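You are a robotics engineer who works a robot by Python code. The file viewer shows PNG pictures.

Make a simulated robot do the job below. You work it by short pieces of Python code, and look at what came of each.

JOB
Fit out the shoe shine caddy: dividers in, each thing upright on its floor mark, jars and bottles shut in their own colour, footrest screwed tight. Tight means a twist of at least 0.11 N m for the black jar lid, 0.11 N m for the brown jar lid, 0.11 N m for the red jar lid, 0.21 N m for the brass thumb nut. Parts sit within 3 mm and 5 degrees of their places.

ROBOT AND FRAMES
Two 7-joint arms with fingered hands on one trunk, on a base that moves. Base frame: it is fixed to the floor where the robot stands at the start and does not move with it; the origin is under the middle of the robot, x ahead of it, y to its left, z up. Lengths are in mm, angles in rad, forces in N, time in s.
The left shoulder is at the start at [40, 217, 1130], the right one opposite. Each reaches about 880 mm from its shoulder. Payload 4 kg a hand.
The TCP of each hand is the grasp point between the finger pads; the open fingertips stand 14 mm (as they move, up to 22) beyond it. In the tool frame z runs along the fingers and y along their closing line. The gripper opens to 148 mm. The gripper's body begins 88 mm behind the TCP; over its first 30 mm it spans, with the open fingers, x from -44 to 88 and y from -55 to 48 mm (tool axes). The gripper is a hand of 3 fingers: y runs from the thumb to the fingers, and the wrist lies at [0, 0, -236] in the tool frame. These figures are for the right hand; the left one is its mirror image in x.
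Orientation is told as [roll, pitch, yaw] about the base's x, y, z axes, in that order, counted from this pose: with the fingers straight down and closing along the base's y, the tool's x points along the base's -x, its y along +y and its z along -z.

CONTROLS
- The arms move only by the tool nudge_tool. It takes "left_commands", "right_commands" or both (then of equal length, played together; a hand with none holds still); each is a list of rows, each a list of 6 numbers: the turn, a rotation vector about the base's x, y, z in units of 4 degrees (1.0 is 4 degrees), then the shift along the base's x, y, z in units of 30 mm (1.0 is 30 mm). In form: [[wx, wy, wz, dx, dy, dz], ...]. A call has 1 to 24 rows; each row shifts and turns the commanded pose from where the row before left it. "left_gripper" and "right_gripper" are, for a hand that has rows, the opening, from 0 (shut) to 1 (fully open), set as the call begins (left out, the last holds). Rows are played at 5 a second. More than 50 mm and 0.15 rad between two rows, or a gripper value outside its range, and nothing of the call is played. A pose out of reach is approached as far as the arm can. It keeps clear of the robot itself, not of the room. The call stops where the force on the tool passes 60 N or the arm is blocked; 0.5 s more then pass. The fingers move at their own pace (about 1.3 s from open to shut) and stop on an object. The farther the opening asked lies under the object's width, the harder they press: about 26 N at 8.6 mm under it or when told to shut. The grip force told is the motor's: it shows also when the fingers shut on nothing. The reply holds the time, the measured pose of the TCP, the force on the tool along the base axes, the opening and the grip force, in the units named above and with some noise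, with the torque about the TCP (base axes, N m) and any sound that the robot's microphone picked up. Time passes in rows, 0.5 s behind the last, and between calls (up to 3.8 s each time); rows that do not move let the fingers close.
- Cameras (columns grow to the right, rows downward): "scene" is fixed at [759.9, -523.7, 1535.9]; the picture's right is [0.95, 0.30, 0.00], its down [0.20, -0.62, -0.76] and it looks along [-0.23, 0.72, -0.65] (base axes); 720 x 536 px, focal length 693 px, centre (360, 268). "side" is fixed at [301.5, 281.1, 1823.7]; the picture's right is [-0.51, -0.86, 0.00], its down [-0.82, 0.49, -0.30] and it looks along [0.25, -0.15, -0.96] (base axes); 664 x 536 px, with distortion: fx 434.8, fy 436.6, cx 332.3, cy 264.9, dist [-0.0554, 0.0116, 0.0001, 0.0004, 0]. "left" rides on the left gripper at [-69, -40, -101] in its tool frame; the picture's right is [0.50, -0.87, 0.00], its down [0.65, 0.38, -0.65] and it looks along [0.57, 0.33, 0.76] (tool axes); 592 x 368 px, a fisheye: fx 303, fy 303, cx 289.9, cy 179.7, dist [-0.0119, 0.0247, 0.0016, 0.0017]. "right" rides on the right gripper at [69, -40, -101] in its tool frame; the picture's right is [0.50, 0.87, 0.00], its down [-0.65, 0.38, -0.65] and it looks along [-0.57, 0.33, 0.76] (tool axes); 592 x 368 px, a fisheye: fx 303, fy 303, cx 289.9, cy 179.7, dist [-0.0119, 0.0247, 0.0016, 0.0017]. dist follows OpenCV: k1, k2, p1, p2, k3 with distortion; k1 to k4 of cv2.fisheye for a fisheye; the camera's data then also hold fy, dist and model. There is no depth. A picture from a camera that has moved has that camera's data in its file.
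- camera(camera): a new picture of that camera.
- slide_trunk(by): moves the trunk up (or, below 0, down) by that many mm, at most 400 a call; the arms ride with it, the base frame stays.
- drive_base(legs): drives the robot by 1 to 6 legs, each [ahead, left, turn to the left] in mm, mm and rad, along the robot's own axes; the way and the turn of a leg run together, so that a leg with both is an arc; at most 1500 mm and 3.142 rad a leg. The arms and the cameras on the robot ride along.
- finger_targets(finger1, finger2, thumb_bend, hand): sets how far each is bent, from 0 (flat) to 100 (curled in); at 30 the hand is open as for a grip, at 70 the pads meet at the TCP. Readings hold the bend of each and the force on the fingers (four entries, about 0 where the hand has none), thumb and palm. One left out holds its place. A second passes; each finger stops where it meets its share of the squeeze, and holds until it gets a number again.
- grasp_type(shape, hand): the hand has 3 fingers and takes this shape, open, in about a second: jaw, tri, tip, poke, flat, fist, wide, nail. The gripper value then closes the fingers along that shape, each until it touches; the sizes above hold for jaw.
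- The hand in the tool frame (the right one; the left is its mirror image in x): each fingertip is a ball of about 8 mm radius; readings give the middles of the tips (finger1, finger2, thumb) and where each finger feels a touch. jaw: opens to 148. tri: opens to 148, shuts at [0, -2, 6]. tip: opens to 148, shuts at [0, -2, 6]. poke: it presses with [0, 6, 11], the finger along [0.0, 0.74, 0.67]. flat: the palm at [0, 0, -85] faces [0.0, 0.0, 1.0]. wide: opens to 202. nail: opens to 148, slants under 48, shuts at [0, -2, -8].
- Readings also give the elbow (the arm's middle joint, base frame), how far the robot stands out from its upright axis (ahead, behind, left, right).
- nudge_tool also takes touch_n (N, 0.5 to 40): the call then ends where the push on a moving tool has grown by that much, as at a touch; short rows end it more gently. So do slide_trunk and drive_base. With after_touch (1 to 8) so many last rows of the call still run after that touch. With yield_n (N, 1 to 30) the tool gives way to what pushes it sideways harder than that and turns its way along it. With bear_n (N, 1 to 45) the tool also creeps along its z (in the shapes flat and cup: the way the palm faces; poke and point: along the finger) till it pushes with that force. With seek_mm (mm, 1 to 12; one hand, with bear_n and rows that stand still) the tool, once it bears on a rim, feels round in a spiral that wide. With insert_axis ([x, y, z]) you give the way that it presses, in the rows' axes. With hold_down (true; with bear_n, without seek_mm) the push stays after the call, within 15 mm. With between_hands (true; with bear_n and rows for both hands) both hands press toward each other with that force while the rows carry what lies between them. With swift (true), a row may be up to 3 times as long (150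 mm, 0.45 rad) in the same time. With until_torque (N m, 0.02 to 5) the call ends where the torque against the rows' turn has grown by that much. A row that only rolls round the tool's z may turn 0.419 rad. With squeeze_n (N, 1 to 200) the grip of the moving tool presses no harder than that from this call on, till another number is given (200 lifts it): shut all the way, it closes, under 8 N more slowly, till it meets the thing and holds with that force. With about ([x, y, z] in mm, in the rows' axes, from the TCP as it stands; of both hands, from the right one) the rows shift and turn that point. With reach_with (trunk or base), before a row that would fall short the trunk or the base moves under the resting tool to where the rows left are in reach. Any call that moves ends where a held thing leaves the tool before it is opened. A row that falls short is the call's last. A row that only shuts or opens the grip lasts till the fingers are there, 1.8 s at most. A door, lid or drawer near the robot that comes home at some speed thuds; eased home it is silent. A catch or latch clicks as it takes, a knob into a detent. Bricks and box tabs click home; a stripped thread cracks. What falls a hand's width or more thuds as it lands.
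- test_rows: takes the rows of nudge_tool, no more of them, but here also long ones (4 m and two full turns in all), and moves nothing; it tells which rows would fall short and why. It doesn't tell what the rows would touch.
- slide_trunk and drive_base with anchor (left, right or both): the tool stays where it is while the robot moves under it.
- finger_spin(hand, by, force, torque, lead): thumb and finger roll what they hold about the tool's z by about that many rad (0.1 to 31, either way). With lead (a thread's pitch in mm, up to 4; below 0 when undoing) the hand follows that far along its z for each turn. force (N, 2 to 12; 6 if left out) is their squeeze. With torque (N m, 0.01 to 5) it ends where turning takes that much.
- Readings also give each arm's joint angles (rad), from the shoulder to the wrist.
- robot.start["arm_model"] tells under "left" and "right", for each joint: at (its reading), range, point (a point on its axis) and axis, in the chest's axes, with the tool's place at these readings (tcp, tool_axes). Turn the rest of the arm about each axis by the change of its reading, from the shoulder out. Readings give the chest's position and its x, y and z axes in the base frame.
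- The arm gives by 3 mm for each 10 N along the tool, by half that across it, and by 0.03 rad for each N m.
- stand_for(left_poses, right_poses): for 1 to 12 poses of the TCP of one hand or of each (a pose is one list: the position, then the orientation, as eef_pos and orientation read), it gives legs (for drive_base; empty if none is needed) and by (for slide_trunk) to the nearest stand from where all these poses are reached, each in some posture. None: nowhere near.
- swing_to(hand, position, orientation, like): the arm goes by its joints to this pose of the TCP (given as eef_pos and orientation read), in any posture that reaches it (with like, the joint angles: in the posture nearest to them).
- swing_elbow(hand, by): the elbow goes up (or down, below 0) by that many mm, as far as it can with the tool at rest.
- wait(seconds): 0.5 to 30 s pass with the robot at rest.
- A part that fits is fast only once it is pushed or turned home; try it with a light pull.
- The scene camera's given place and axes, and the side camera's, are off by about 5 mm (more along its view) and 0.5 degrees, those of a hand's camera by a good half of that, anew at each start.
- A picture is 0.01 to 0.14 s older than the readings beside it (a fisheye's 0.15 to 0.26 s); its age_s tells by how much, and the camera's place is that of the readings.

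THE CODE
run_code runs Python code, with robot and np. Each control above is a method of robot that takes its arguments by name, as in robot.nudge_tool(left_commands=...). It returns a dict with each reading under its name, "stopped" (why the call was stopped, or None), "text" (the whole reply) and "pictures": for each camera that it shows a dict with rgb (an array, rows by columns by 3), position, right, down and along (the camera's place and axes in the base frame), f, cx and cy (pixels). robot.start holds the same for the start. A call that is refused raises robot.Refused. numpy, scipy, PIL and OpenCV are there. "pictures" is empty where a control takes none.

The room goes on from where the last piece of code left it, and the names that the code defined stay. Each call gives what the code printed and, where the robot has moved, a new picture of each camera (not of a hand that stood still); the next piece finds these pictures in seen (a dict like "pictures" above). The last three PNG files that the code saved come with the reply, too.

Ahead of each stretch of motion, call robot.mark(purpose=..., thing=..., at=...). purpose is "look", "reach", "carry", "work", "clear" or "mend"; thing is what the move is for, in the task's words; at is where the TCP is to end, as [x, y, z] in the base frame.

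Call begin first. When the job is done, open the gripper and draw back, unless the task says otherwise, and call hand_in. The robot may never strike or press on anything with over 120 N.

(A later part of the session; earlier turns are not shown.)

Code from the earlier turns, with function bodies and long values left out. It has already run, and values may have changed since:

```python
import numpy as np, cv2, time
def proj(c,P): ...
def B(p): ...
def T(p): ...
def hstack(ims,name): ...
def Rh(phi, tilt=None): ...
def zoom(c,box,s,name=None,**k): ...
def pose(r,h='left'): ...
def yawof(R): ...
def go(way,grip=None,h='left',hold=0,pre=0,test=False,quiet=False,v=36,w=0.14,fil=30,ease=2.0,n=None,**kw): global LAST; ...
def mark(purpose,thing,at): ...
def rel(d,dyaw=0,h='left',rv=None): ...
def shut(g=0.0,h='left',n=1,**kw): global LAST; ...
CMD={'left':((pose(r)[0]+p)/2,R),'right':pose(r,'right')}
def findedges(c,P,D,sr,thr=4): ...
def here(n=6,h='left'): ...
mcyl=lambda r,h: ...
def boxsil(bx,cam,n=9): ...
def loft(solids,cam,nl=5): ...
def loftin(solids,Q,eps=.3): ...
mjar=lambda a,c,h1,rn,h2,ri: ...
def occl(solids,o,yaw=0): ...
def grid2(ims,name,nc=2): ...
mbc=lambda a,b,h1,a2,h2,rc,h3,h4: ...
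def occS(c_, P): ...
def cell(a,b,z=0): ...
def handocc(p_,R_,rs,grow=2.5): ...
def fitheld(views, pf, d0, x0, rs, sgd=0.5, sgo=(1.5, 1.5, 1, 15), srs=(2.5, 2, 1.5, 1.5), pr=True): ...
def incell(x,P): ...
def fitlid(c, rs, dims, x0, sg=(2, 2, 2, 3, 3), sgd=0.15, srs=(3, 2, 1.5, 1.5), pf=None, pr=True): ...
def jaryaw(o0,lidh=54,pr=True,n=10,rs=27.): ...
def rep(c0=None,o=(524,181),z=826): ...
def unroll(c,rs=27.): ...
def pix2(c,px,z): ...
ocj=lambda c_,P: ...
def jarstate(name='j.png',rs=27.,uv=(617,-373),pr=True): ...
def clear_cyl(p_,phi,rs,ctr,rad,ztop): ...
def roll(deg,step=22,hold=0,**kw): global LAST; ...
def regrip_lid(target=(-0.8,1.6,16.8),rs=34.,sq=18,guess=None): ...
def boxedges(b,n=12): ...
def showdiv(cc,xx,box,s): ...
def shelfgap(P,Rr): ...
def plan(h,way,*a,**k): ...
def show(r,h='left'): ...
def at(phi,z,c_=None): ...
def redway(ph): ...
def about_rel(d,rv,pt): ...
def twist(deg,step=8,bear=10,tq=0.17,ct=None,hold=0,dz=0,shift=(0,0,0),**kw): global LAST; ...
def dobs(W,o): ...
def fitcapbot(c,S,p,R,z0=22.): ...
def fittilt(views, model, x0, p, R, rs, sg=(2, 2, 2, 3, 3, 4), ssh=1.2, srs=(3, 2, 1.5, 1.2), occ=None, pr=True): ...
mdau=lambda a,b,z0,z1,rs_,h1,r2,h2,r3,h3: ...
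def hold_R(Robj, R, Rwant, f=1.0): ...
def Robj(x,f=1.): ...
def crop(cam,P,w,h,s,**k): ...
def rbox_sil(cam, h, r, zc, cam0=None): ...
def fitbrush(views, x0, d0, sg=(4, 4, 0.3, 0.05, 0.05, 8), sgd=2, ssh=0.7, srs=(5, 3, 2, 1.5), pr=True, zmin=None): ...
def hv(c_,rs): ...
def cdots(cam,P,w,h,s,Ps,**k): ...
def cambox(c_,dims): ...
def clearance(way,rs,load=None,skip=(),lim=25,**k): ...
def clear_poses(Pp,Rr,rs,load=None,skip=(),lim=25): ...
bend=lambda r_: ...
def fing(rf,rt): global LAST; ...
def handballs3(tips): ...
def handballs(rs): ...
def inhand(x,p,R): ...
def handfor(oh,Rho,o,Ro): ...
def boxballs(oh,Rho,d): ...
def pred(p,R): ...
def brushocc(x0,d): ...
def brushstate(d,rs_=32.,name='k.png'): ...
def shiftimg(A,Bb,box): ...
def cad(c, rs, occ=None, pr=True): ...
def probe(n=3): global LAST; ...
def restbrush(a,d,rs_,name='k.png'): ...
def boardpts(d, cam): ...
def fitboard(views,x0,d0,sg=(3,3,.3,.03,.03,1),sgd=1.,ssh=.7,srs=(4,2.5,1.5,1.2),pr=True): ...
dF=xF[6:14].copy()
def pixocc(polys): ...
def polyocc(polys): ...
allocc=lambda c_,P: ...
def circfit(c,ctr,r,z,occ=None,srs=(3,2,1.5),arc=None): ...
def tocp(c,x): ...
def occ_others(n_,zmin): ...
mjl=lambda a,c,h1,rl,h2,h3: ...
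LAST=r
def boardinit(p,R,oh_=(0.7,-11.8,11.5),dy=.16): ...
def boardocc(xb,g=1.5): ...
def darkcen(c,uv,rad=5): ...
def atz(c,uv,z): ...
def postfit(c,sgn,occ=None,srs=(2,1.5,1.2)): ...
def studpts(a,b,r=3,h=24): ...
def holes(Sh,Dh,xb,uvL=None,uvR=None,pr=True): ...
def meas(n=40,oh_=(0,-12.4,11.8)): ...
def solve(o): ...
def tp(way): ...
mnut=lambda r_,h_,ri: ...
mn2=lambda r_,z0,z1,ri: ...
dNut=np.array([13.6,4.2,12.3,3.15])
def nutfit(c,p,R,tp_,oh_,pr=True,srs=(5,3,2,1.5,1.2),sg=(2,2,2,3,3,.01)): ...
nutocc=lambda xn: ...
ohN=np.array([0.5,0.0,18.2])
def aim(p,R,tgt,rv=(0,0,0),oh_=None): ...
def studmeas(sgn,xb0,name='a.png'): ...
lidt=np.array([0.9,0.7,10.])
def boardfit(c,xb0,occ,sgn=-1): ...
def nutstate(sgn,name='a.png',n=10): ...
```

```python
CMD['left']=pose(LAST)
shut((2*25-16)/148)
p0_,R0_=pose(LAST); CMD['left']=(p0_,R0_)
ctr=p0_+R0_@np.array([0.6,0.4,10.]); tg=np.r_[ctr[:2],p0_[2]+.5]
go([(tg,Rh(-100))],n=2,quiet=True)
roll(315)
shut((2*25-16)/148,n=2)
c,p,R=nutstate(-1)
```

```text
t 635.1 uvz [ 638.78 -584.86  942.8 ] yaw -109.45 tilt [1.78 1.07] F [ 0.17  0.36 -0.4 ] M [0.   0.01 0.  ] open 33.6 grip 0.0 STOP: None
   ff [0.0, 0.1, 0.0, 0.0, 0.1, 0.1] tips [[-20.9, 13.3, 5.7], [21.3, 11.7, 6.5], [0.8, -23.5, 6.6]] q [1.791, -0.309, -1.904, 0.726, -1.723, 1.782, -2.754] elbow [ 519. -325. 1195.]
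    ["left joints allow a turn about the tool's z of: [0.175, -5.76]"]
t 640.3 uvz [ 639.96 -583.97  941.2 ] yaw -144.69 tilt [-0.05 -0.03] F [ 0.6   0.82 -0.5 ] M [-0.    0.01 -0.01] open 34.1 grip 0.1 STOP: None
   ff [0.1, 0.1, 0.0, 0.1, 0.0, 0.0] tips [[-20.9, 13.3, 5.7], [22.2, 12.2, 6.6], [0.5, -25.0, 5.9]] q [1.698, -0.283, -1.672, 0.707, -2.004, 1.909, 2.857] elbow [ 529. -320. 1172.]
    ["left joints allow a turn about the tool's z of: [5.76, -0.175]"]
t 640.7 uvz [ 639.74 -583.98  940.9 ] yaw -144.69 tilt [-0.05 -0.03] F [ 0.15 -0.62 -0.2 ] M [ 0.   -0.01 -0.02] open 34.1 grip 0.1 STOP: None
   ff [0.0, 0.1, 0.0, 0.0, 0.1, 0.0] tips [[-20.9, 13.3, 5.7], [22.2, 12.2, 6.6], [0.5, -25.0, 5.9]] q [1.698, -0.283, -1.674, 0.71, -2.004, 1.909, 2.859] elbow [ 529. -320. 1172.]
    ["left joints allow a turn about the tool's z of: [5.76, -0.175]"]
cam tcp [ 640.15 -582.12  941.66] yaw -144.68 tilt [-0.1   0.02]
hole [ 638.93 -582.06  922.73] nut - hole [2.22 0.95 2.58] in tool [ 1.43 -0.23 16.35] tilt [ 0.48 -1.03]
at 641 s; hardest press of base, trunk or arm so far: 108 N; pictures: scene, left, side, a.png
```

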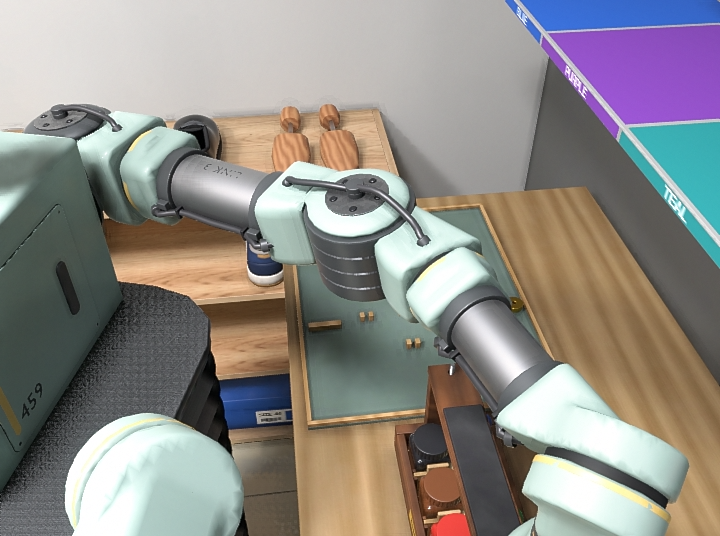

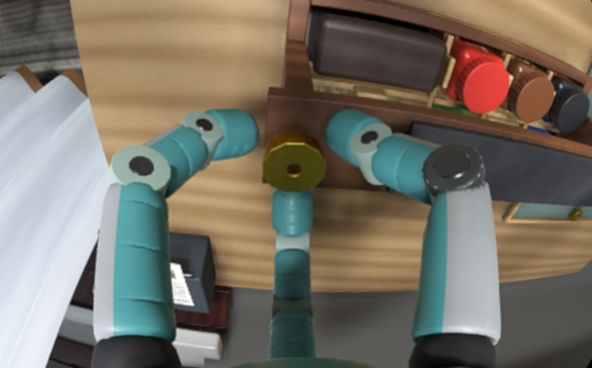

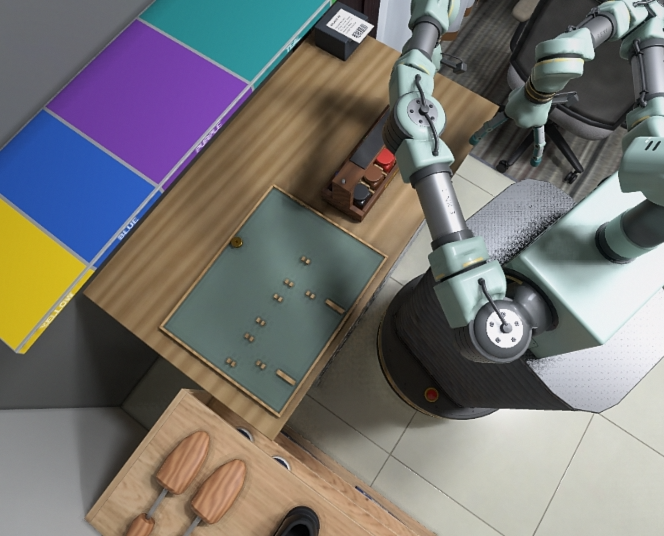

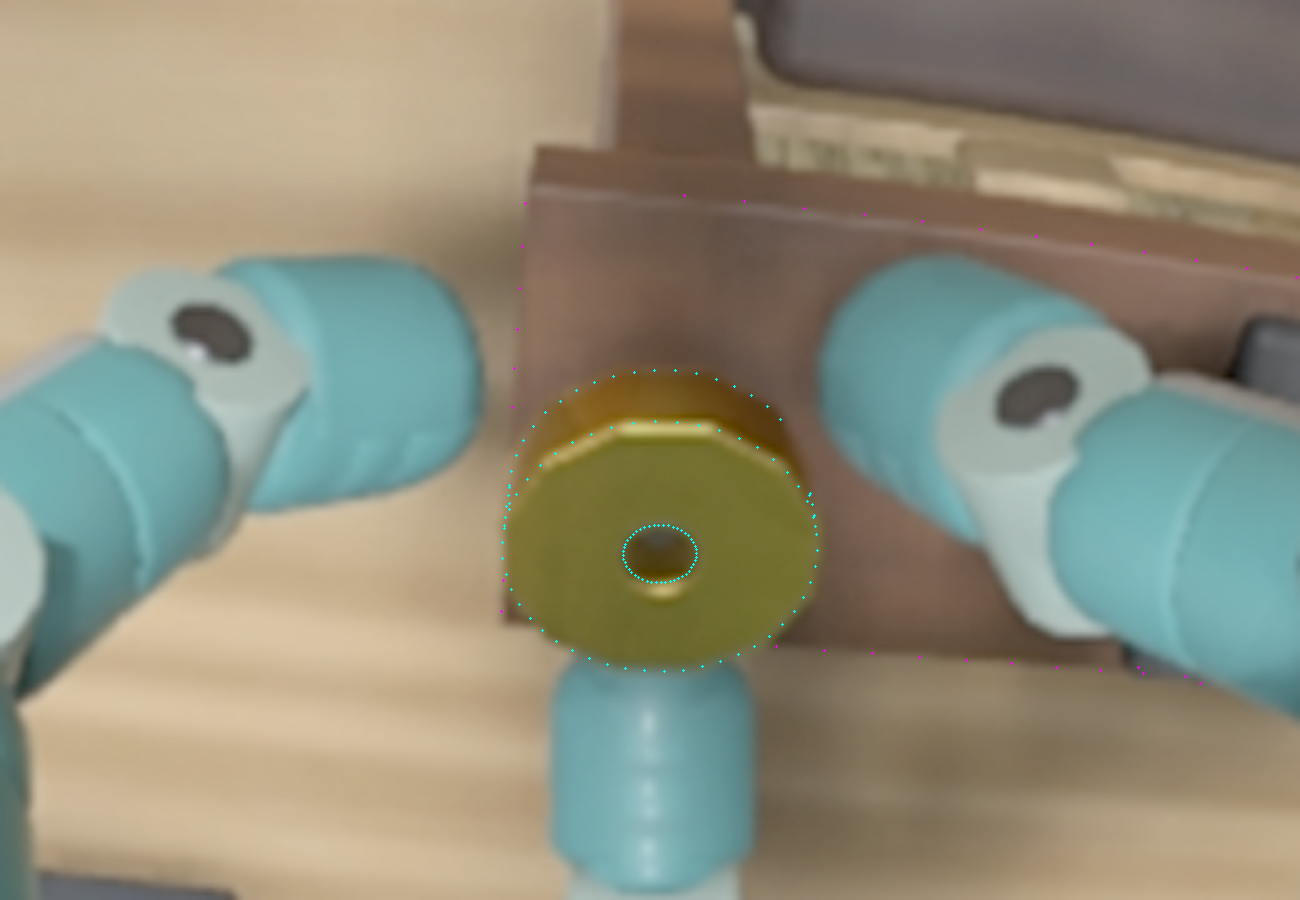

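```python
cReg1=c
CMD['left']=pose(LAST)
dl=R@np.array([0.3,-0.5,0]); dl[2]=0
go([rel(dl+[0,0,0.3])],grip=0.0,n=1,hold=3,squeeze_n=200)
z0_=pose(LAST)[0][2]
go([rel([0,0,2.4])],v=.8,ease=0,hold=2,touch_n=5)
print('rose',pose(LAST)[0][2]-z0_)
```

```text
t 643.2 uvz [ 638.68 -584.37  939.8 ] yaw -144.81 tilt [-0.21 -0.01] F [-3.27  0.09 -0.7 ] M [-0.03  0.04 -0.01] open 22.4 grip 25.9 STOP: None
   ff [17.8, 20.4, 0.0, 0.1, 19.9, 0.0] tips [[-15.3, 8.0, 5.9], [17.1, 9.1, 5.2], [0.4, -16.4, 4.6]] q [1.698, -0.279, -1.672, 0.716, -2.002, 1.909, 2.861] elbow [ 531. -321. 1174.]
    ["left joints allow a turn about the tool's z of: [5.76, -0.175]", 'left_touch: [[-10.8, 8.1, 4.7], [12.9, 7.3, 5.3], [0.9, -11.8, 5.1]]']
t 644.8 uvz [ 638.23 -584.38  939.6 ] yaw -144.81 tilt [-0.05 -0.03] F [-0.67 -0.02 -0.2 ] M [-0.01 -0.05 -0.02] open 22.6 grip 25.9 STOP: stopped in row 5 (left hand): the force on the tool changed by as much as was asked; the commanded pose now lies on the row's line, as far along as the tool got
   ff [21.3, 27.5, 0.0, 0.0, 23.4, 0.0] tips [[-14.8, 8.4, 4.9], [17.1, 9.1, 5.2], [-0.5, -15.9, 5.0]] q [1.698, -0.278, -1.672, 0.724, -2.004, 1.906, 2.868] elbow [ 534. -320. 1174.]
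    ["left joints allow a turn about the tool's z of: [5.76, -0.175]", 'left_touch: [[-10.0, 8.0, 4.6], [13.1, 6.5, 5.6], [1.4, -11.4, 4.6]]']
rose -0.1999999999999318
at 645 s; hardest press of base, trunk or arm so far: 108 N; pictures: scene, left, side
```

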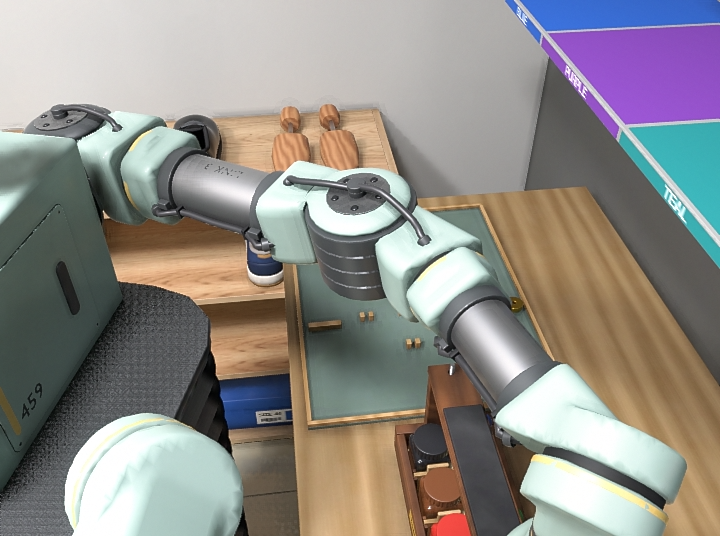

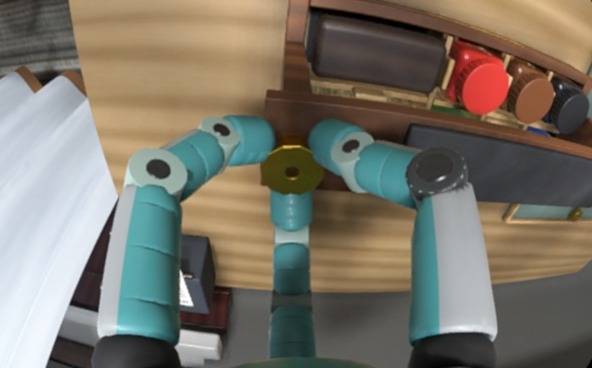

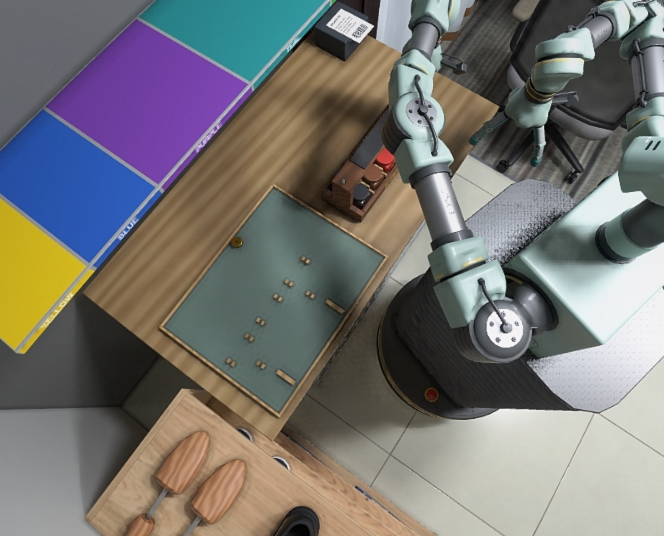

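```python
lidt=np.array([1.0,0.6,10.])
r=twist(324,step=13.5,bear=4,tq=0.10)
```

```text
t 650.2 uvz [ 638.65 -583.47  939.  ] yaw -108.82 tilt [ 0.03 -0.25] F [-0.8  -1.95  4.1 ] M [ 0.05 -0.07  0.1 ] open 23.1 grip 25.9 STOP: None
   ff [23.6, 33.0, 0.1, 0.0, 22.0, 0.0] tips [[-14.8, 8.4, 4.9], [17.1, 9.1, 5.2], [-0.5, -15.9, 5.0]] q [1.782, -0.3, -1.922, 0.714, -1.667, 1.752, -2.754] elbow [ 524. -322. 1195.]
    ["left joints allow a turn about the tool's z of: [0.175, -5.76]", 'left_touch: [[-9.8, 8.1, 4.6], [14.1, 6.9, 6.0], [1.7, -11.7, 5.6]]']
at 650 s; hardest press of base, trunk or arm so far: 108 N; pictures: scene, left, side
```

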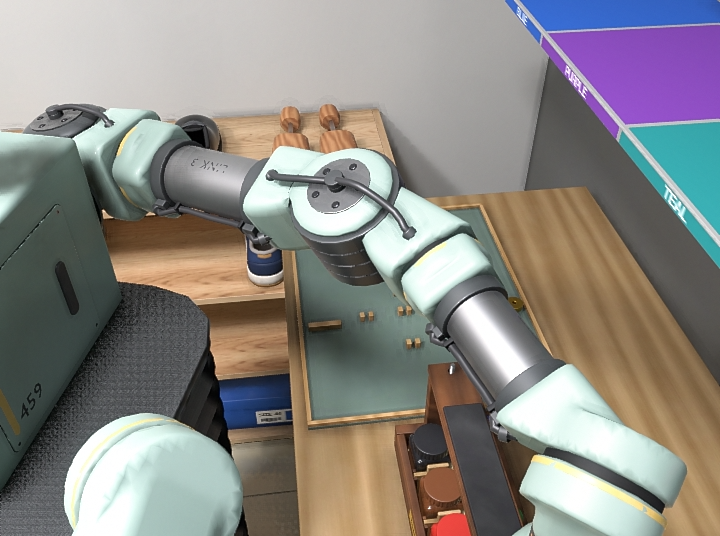

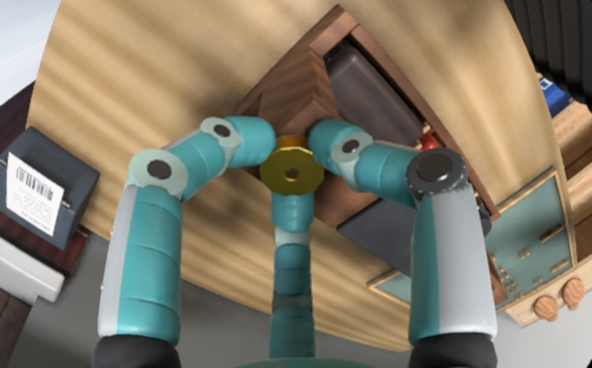

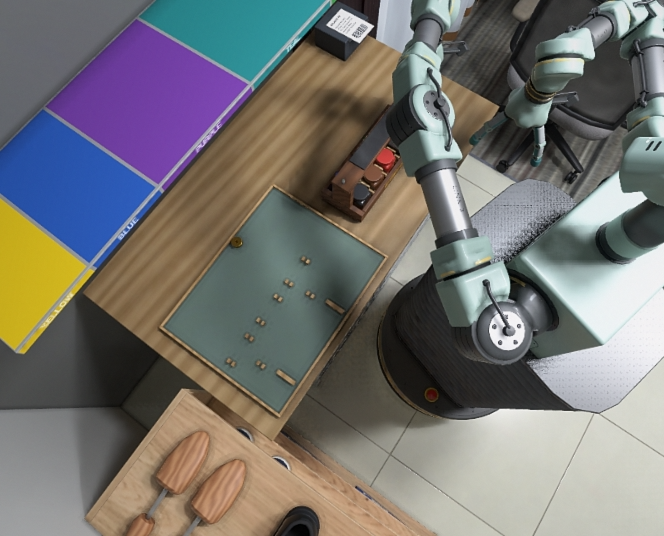

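```python
Ms=[]
for i in range(2):
    r=robot.wait(seconds=0.5); LAST=r; Ms.append(T(r['left_wrist_torque'])); print(T(r['left_mean force']),Ms[-1],r['left_touch'],r['left_finger forces'])
c,p,R=nutstate(-1,n=16); cEnd2=c
hstack([zoom(cReg1,(255,120,335,200),8,gamma=.55,grid=10),zoom(c,(255,120,335,200),8,gamma=.55,grid=10)],'b.png')
```

```text
[-0.65 -1.72  4.26] [ 0.02 -0.07  0.04] [[-10.3, 7.4, 5.4], [13.6, 6.8, 6.5], [1.2, -12.3, 4.9]] [23.5, 32.9, 0.1, 0.0, 21.9, 0.1]
[-0.63 -1.96  4.16] [ 0.06 -0.04  0.08] [[-10.2, 8.5, 4.8], [14.3, 6.7, 5.6], [0.9, -12.1, 5.0]] [23.6, 33.0, 0.0, 0.0, 21.9, 0.0]
cam tcp [ 639.28 -583.46  938.83] yaw -108.74 tilt [-0.03 -0.15]
hole [ 641.07 -580.45  919.33] nut - hole [-3.14 -3.09  1.34] in tool [-0.46 -1.27 18.15] tilt [ 0.26 -0.08]
at 651 s; hardest press of base, trunk or arm so far: 108 N; pictures: scene, side, a.png, b.png
```

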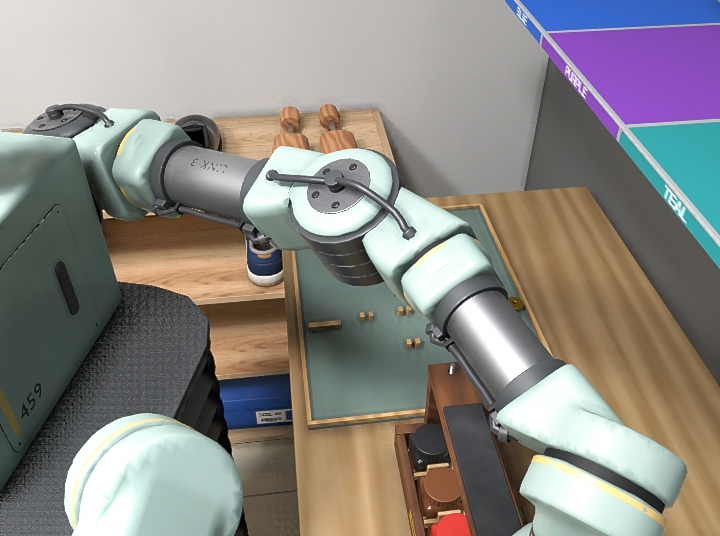

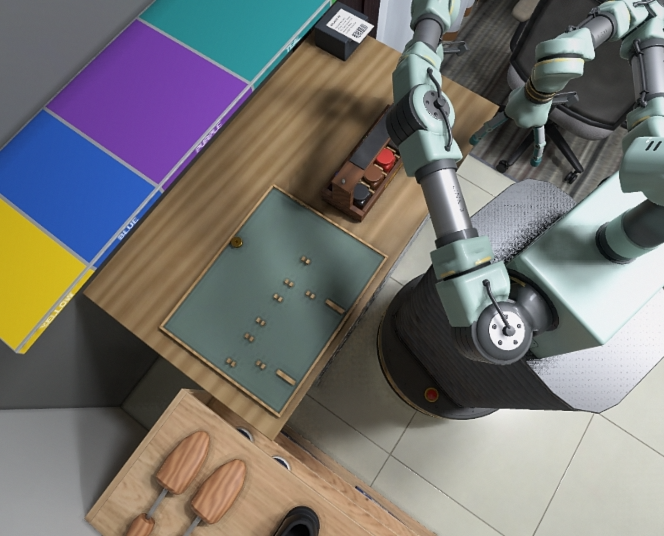

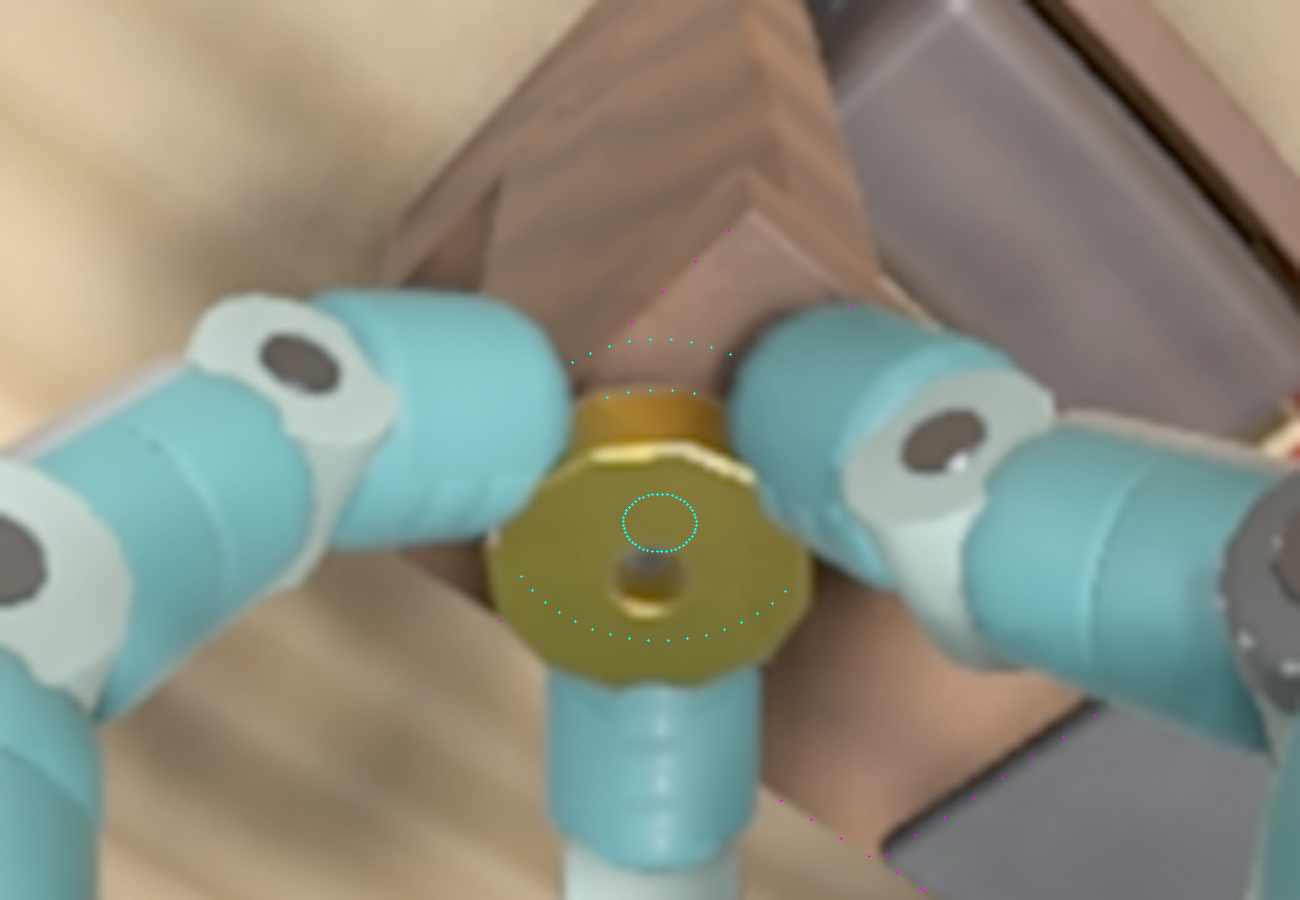

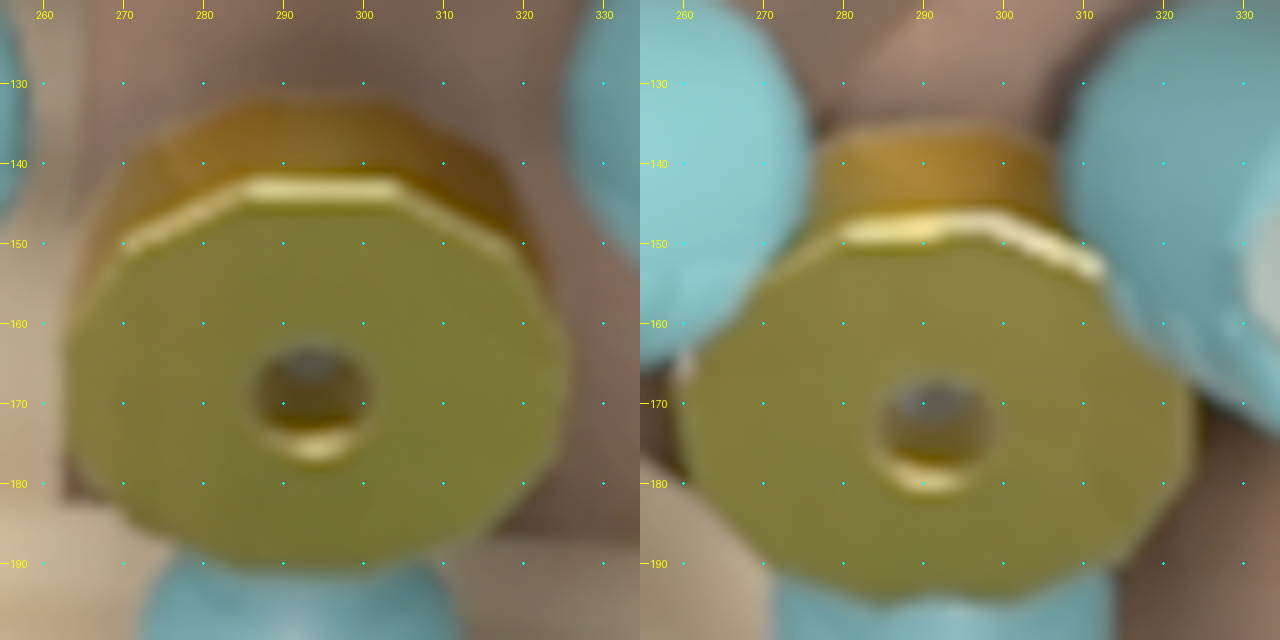

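```python
def unwind(to=221,up=0.0,shift=(0,0)):
    global LAST
    p0_,R0_=pose(LAST); ph=yawof(R0_); ph=ph-360 if ph>to+1 else ph
    while ph+360<=to+1: break
    deg=to-ph; n=int(np.ceil(deg/23))+1; w=np.array([min(1,(i+1)/2,(n-i)/2) for i in range(n)]); w=w/w.sum()*deg
    d=B(np.array([shift[0],shift[1],up]))/30
    rows=[[0.]*6]*2+[[0,0,float(a/4),0,0,0] for a in w]+[[0.]*6]*2
    for i in (1,2): rows[i]=[rows[i][0],rows[i][1],rows[i][2]]+[float(a/2) for a in d]
    r=robot.nudge_tool(left_commands=rows,left_gripper=(2*25-16)/148); LAST=r; CMD['left']=pose(r); show(r); return r
def nutopen(sgn,z0=17.,name='a.png'):
    c,p,R=here(12); tp_=np.array(LAST['left_fingertips']); best=None
    for z_ in (z0-3,z0,z0+3):
        xn,PP=fittilt([c],mn2(*dNut),np.r_[p+R@np.array([.6,.3,z_]),0,0,0.],p,R,tp_,sg=(2,2,3,.1,.1,.01),srs=(4,3,2,1.5),pr=False)
        q,n_,ok,w=None,None,None,None
        uv=darkc=None
        sc=-np.linalg.norm((R.T@(xn[:3]-p))[:2]-[.6,.3])
        if best is None or sc>best[0]: best=(sc,xn,PP[0])
    xn,PN=best[1:]; ho_=hv(c,tp_)[1]; no_=nutocc(xn)
    xb,PF=boardfit(c,np.r_[640.6,-430.8,912.6,0.1,-.1,-.33],lambda c_,P:ho_(c_,P)|no_(c_,P),sgn); h=xb[:3]+Robj(xb)@[0,sgn*152.35,9.3]
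    print('hole',h,'nut - hole',xn[:3]-h,'in tool',R.T@(xn[:3]-p),'board in tool z',(p-h)[2])
    cdots(c,xn[:3],130,90,5,[PF,PN],gamma=.6).save(name); return c,p,R,xn,h
dNut=np.array([13.45,4.2,12.3,3.15])
unwind(221,up=4.5,shift=(-.2,-.4))
c,p,R,xn,h=nutopen(-1); cReg2=c
hstack([zoom(cReg1,(255,120,335,200),8,gamma=.55,grid=10),zoom(c,(255,120,335,200),8,gamma=.55,grid=10)],'b.png')
```

```text
Traceback (most recent call last):
  File "code307", line 23, in <module>
    unwind(221,up=4.5,shift=(-.2,-.4))
    ~~~~~~^^^^^^^^^^^^^^^^^^^^^^^^^^^^
  File "code307", line 9, in unwind
    r=robot.nudge_tool(left_commands=rows,left_gripper=(2*25-16)/148); LAST=r; CMD['left']=pose(r); show(r); return r
Refused: row 3 steps farther than a row can; nothing moved
at 651 s; hardest press of base, trunk or arm so far: 108 N; pictures: scene, side
```

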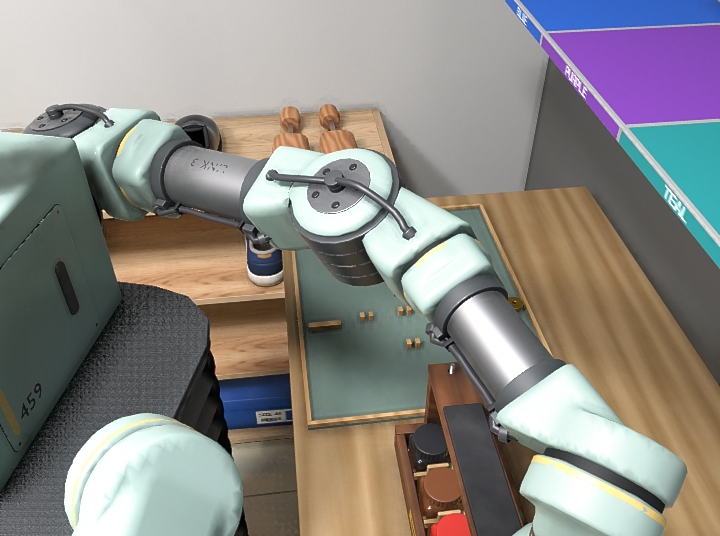

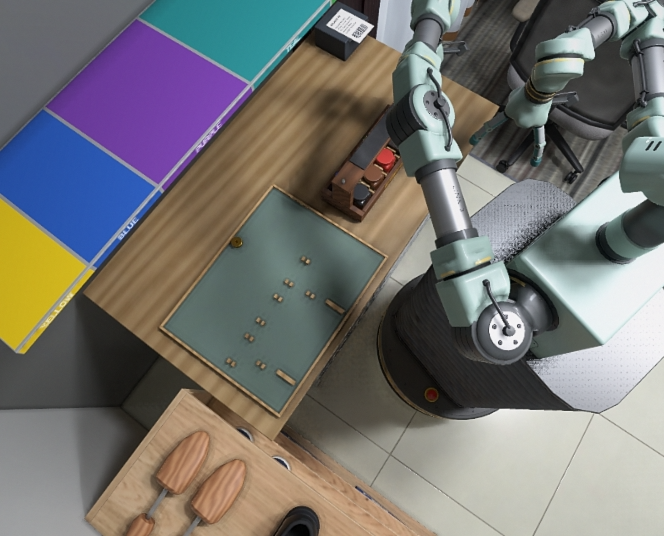

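```python
def unwind(to=221,up=0.0,shift=(0,0)):
    global LAST
    p0_,R0_=pose(LAST); ph=yawof(R0_)
    deg=to-ph; n=int(np.ceil(deg/23))+1; w=np.array([min(1,(i+1)/2,(n-i)/2) for i in range(n)]); w=w/w.sum()*deg
    d=B(np.array([shift[0],shift[1],up]))/30; ax=-B(R0_[:,2])
    rows=[[0.]*6]*2+[[0,0,0]+[float(a/2) for a in d]]*2+[[float(b) for b in np.r_[ax*a/4,0,0,0]] for a in w]+[[0.]*6]*3
    r=robot.nudge_tool(left_commands=rows[:24],left_gripper=(2*25-16)/148); LAST=r; CMD['left']=pose(r); show(r); return r
unwind(221,up=4.5,shift=(-.2,-.4))
c,p,R,xn,h=nutopen(-1); cReg2=c
hstack([zoom(cReg1,(255,120,335,200),8,gamma=.55,grid=10),zoom(c,(255,120,335,200),8,gamma=.55,grid=10)],'b.png')
```

```text
t 657.8 uvz [ 638.66 -583.92  940.  ] yaw -139.13 tilt [-0.04 -0.04] F [ 0.5  -0.12  1.1 ] M [ 0.01 -0.02  0.01] open 34.4 grip 0.0 STOP: None
   ff [0.0, 0.5, 0.0, 0.0, 0.0, 0.1] tips [[-21.7, 12.0, 6.3], [20.5, 12.1, 6.0], [0.3, -25.6, 6.6]] q [1.735, -0.286, -1.772, 0.716, -1.869, 1.848, 2.983] elbow [ 527. -322. 1179.]
    ["left joints allow a turn about the tool's z of: [5.934, 0.0]", 'left_touch: [-, [19.9, 10.1, 14.2], -]']
cam tcp [ 639.07 -583.03  940.03] yaw -139.09 tilt [ 0.03 -0.05]
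hole [ 639.84 -580.92  921.68] nut - hole [ 0.04 -1.18  4.45] in tool [ 1.23 -0.19 13.9 ] board in tool z 18.34722888760996
at 658 s; hardest press of base, trunk or arm so far: 108 N; pictures: scene, left, side, a.png, b.png
```

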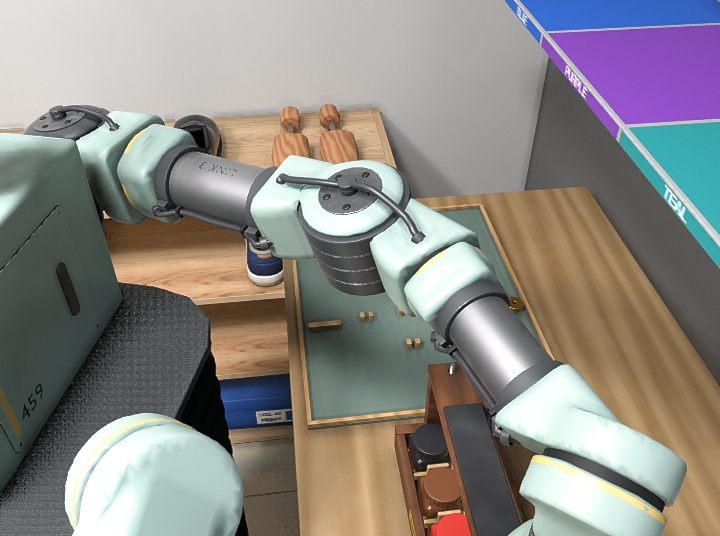

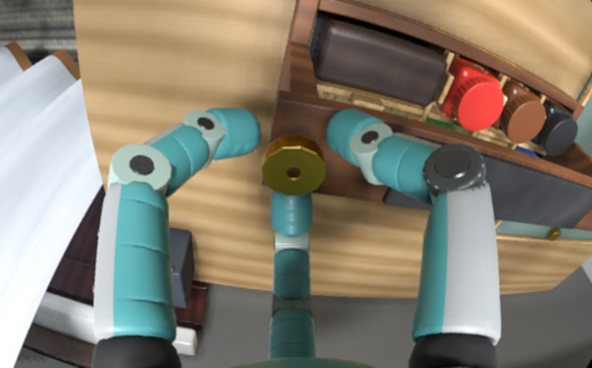

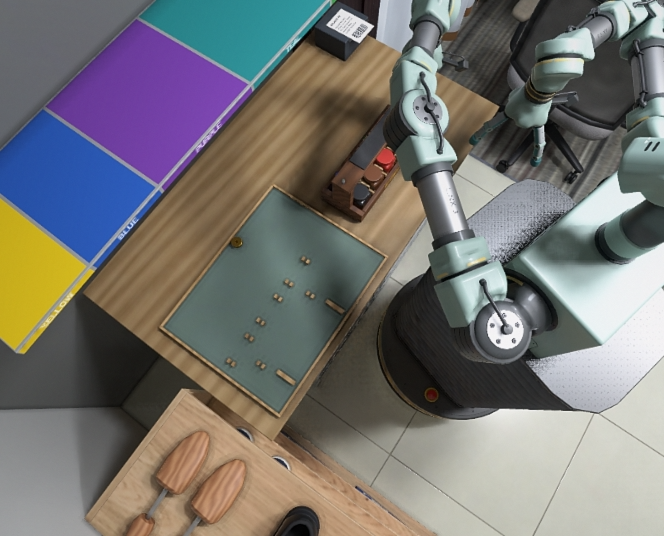

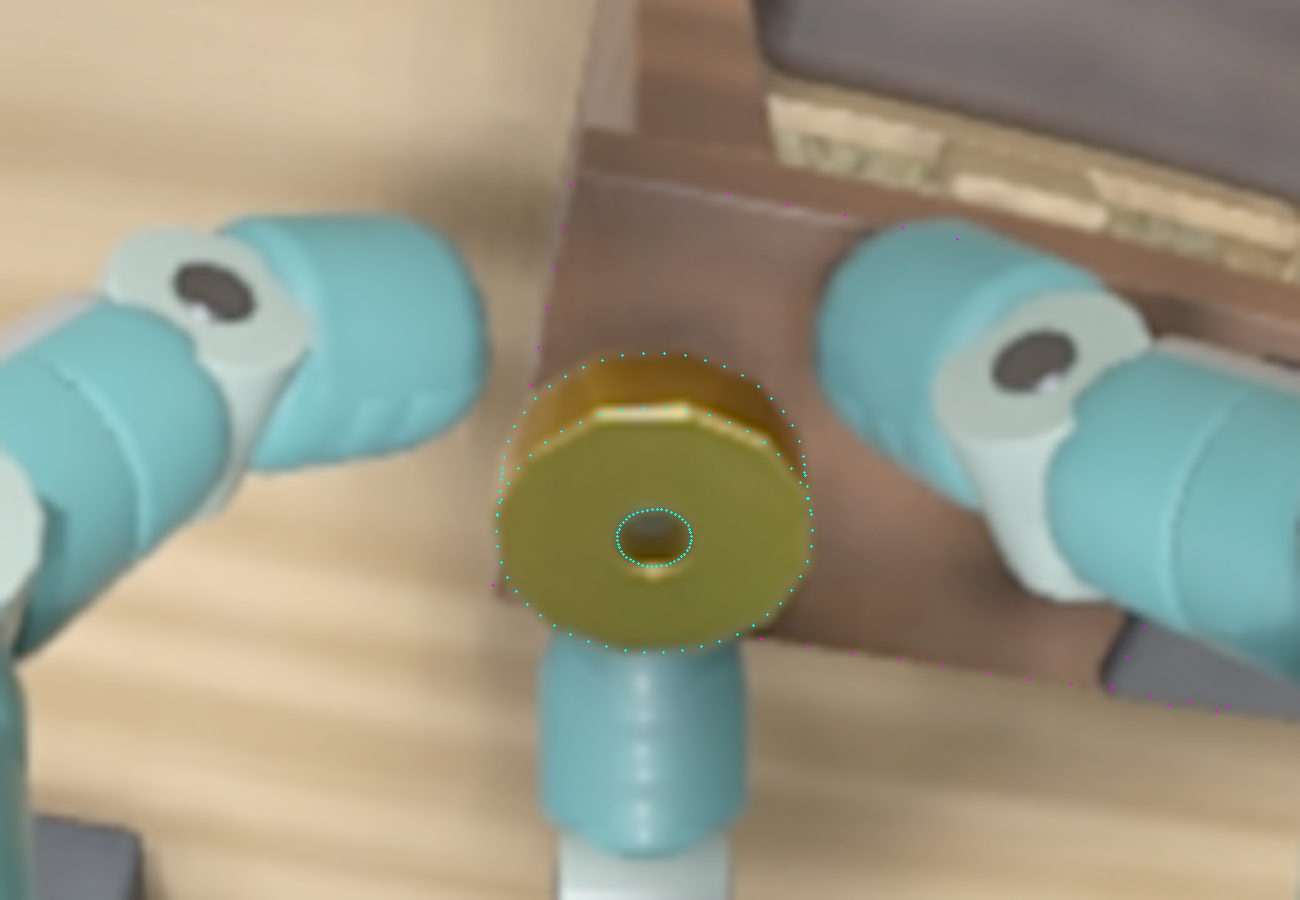

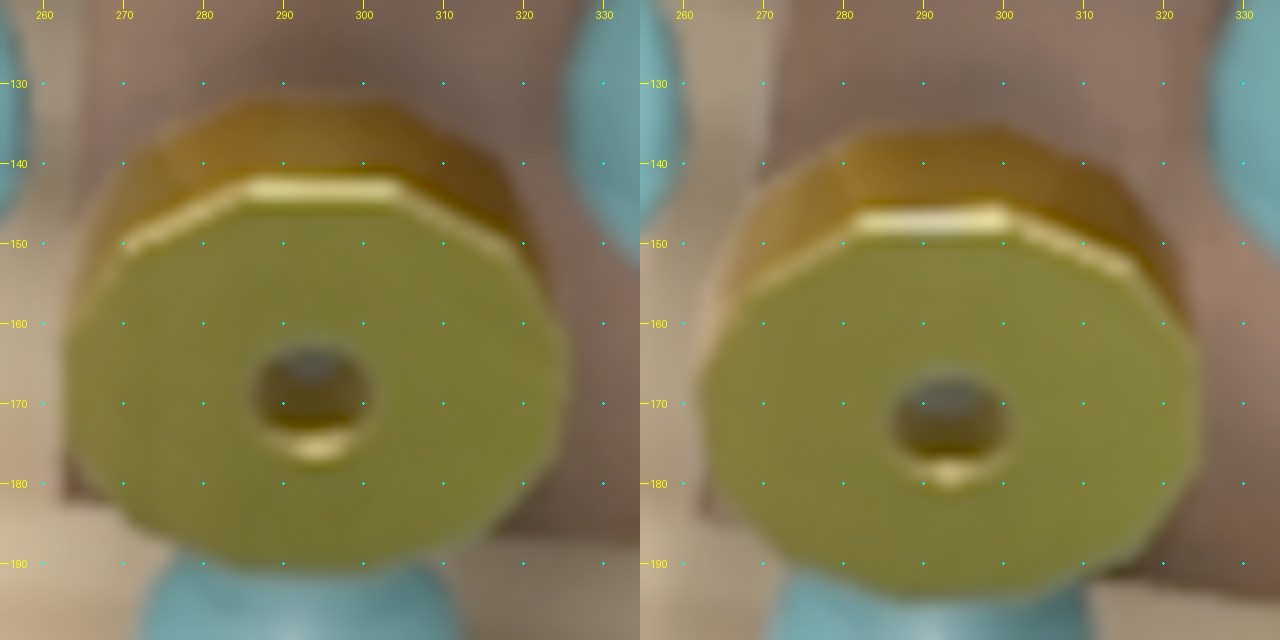

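```python
def grab(d=(0,0,0)):
    return go([rel(d)],n=1,quiet=True) if False else go([rel(d)],grip=0.0,n=1,hold=4,squeeze_n=200,quiet=True)
dl=R@np.array([0.4,-0.3,0]); dl[2]=3.2
go([rel(dl)],n=2,quiet=True)
r=shut(0.0,n=3,squeeze_n=200)
r=twist(332,step=19,bear=0,tq=0.10)
```

```text
t 660.1 uvz [ 638.16 -583.35  941.9 ] yaw -139.13 tilt [-0.04 -0.04] F [-0.39 -0.59  0.2 ] M [0.   0.03 0.  ] open 23.6 grip 18.0 STOP: None
   ff [15.7, 15.5, 0.0, 0.1, 15.2, 0.0] tips [[-15.1, 9.5, 5.3], [18.7, 10.5, 4.8], [0.3, -16.5, 4.7]] q [1.738, -0.281, -1.768, 0.728, -1.868, 1.848, 2.988] elbow [ 529. -322. 1182.]
    ["left joints allow a turn about the tool's z of: [5.934, 0.0]", 'left_touch: [[-10.7, 6.6, 5.3], [15.5, 8.0, 5.5], [0.1, -11.3, 5.7]]']
t 664.2 uvz [ 637.27 -585.25  940.9 ] yaw -111.46 tilt [-0.06  0.15] F [-3.59 -2.96 -0.4 ] M [-0.04  0.01  0.01] open 22.4 grip 25.9 STOP: None
   ff [19.8, 26.3, 0.0, 0.0, 22.7, 0.0] tips [[-12.5, 8.4, 5.3], [21.3, 9.4, 4.9], [0.1, -14.9, 4.2]] q [1.796, -0.314, -1.948, 0.698, -1.634, 1.756, -2.813] elbow [ 518. -331. 1196.]
    ["left joints allow a turn about the tool's z of: [0.175, -5.76]", 'left_touch: [[-8.2, 8.1, 4.6], [16.1, 6.2, 5.5], [1.0, -9.8, 3.9]]']
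at 664 s; hardest press of base, trunk or arm so far: 108 N; pictures: scene, left, side
```

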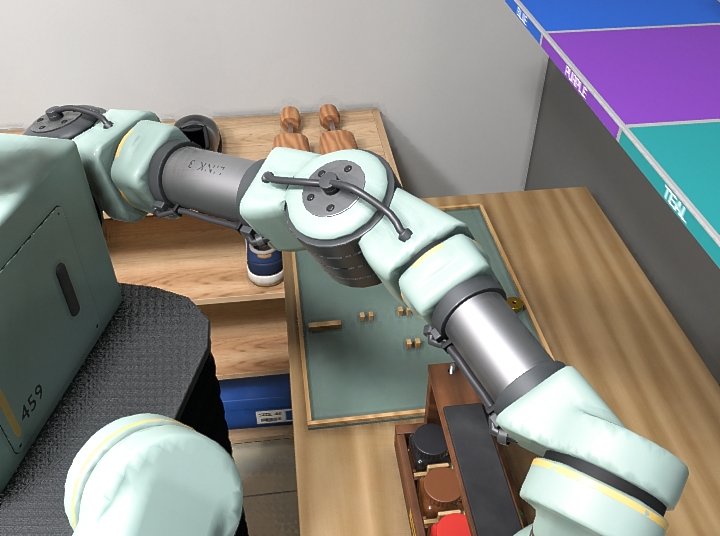

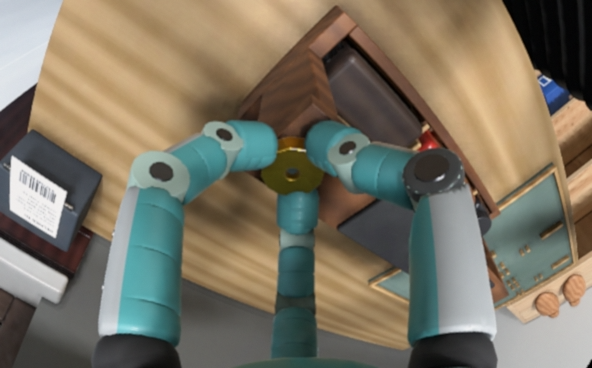

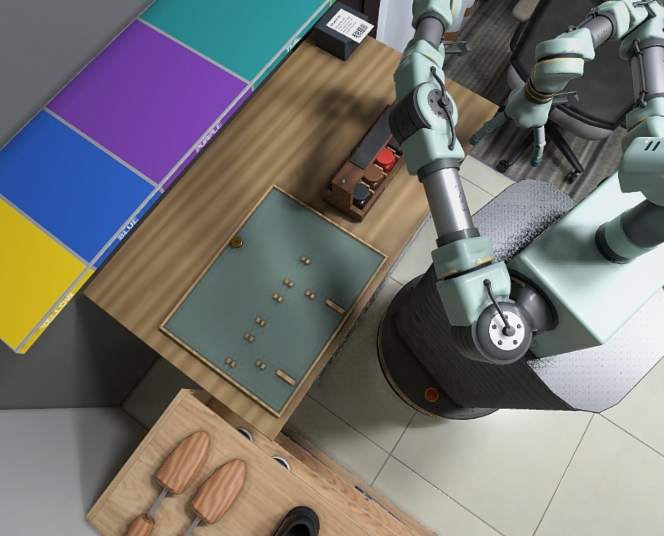

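```python
unwind(221,up=1.5,shift=(0,0))
c,p,R,xn,h=nutopen(-1); cReg3=c
hstack([zoom(cReg2,(255,120,335,200),8,gamma=.55,grid=10),zoom(c,(255,120,335,200),8,gamma=.55,grid=10)],'b.png')
```

```text
t 670.2 uvz [ 639.73 -585.41  945.7 ] yaw -138.56 tilt [-0.04 -0.04] F [0.07 0.63 0.6 ] M [-0.02  0.01 -0.01] open 33.1 grip 0.2 STOP: None
   ff [0.0, 0.1, 0.0, 0.1, 0.0, 0.0] tips [[-21.2, 12.0, 5.7], [21.6, 12.7, 5.9], [0.1, -24.7, 6.0]] q [1.778, -0.304, -1.878, 0.698, -1.724, 1.798, 2.988] elbow [ 524. -324. 1193.]
    ["left joints allow a turn about the tool's z of: [5.934, 0.0]"]
cam tcp [ 638.84 -584.08  944.77] yaw -138.62 tilt [-0.03  0.05]
hole [ 638.97 -581.26  921.86] nut - hole [ 0.17 -1.36  3.33] in tool [ 1.19 -0.87 19.59] board in tool z 22.91295276338019
at 670 s; hardest press of base, trunk or arm so far: 108 N; pictures: scene, left, side, a.png, b.png
```

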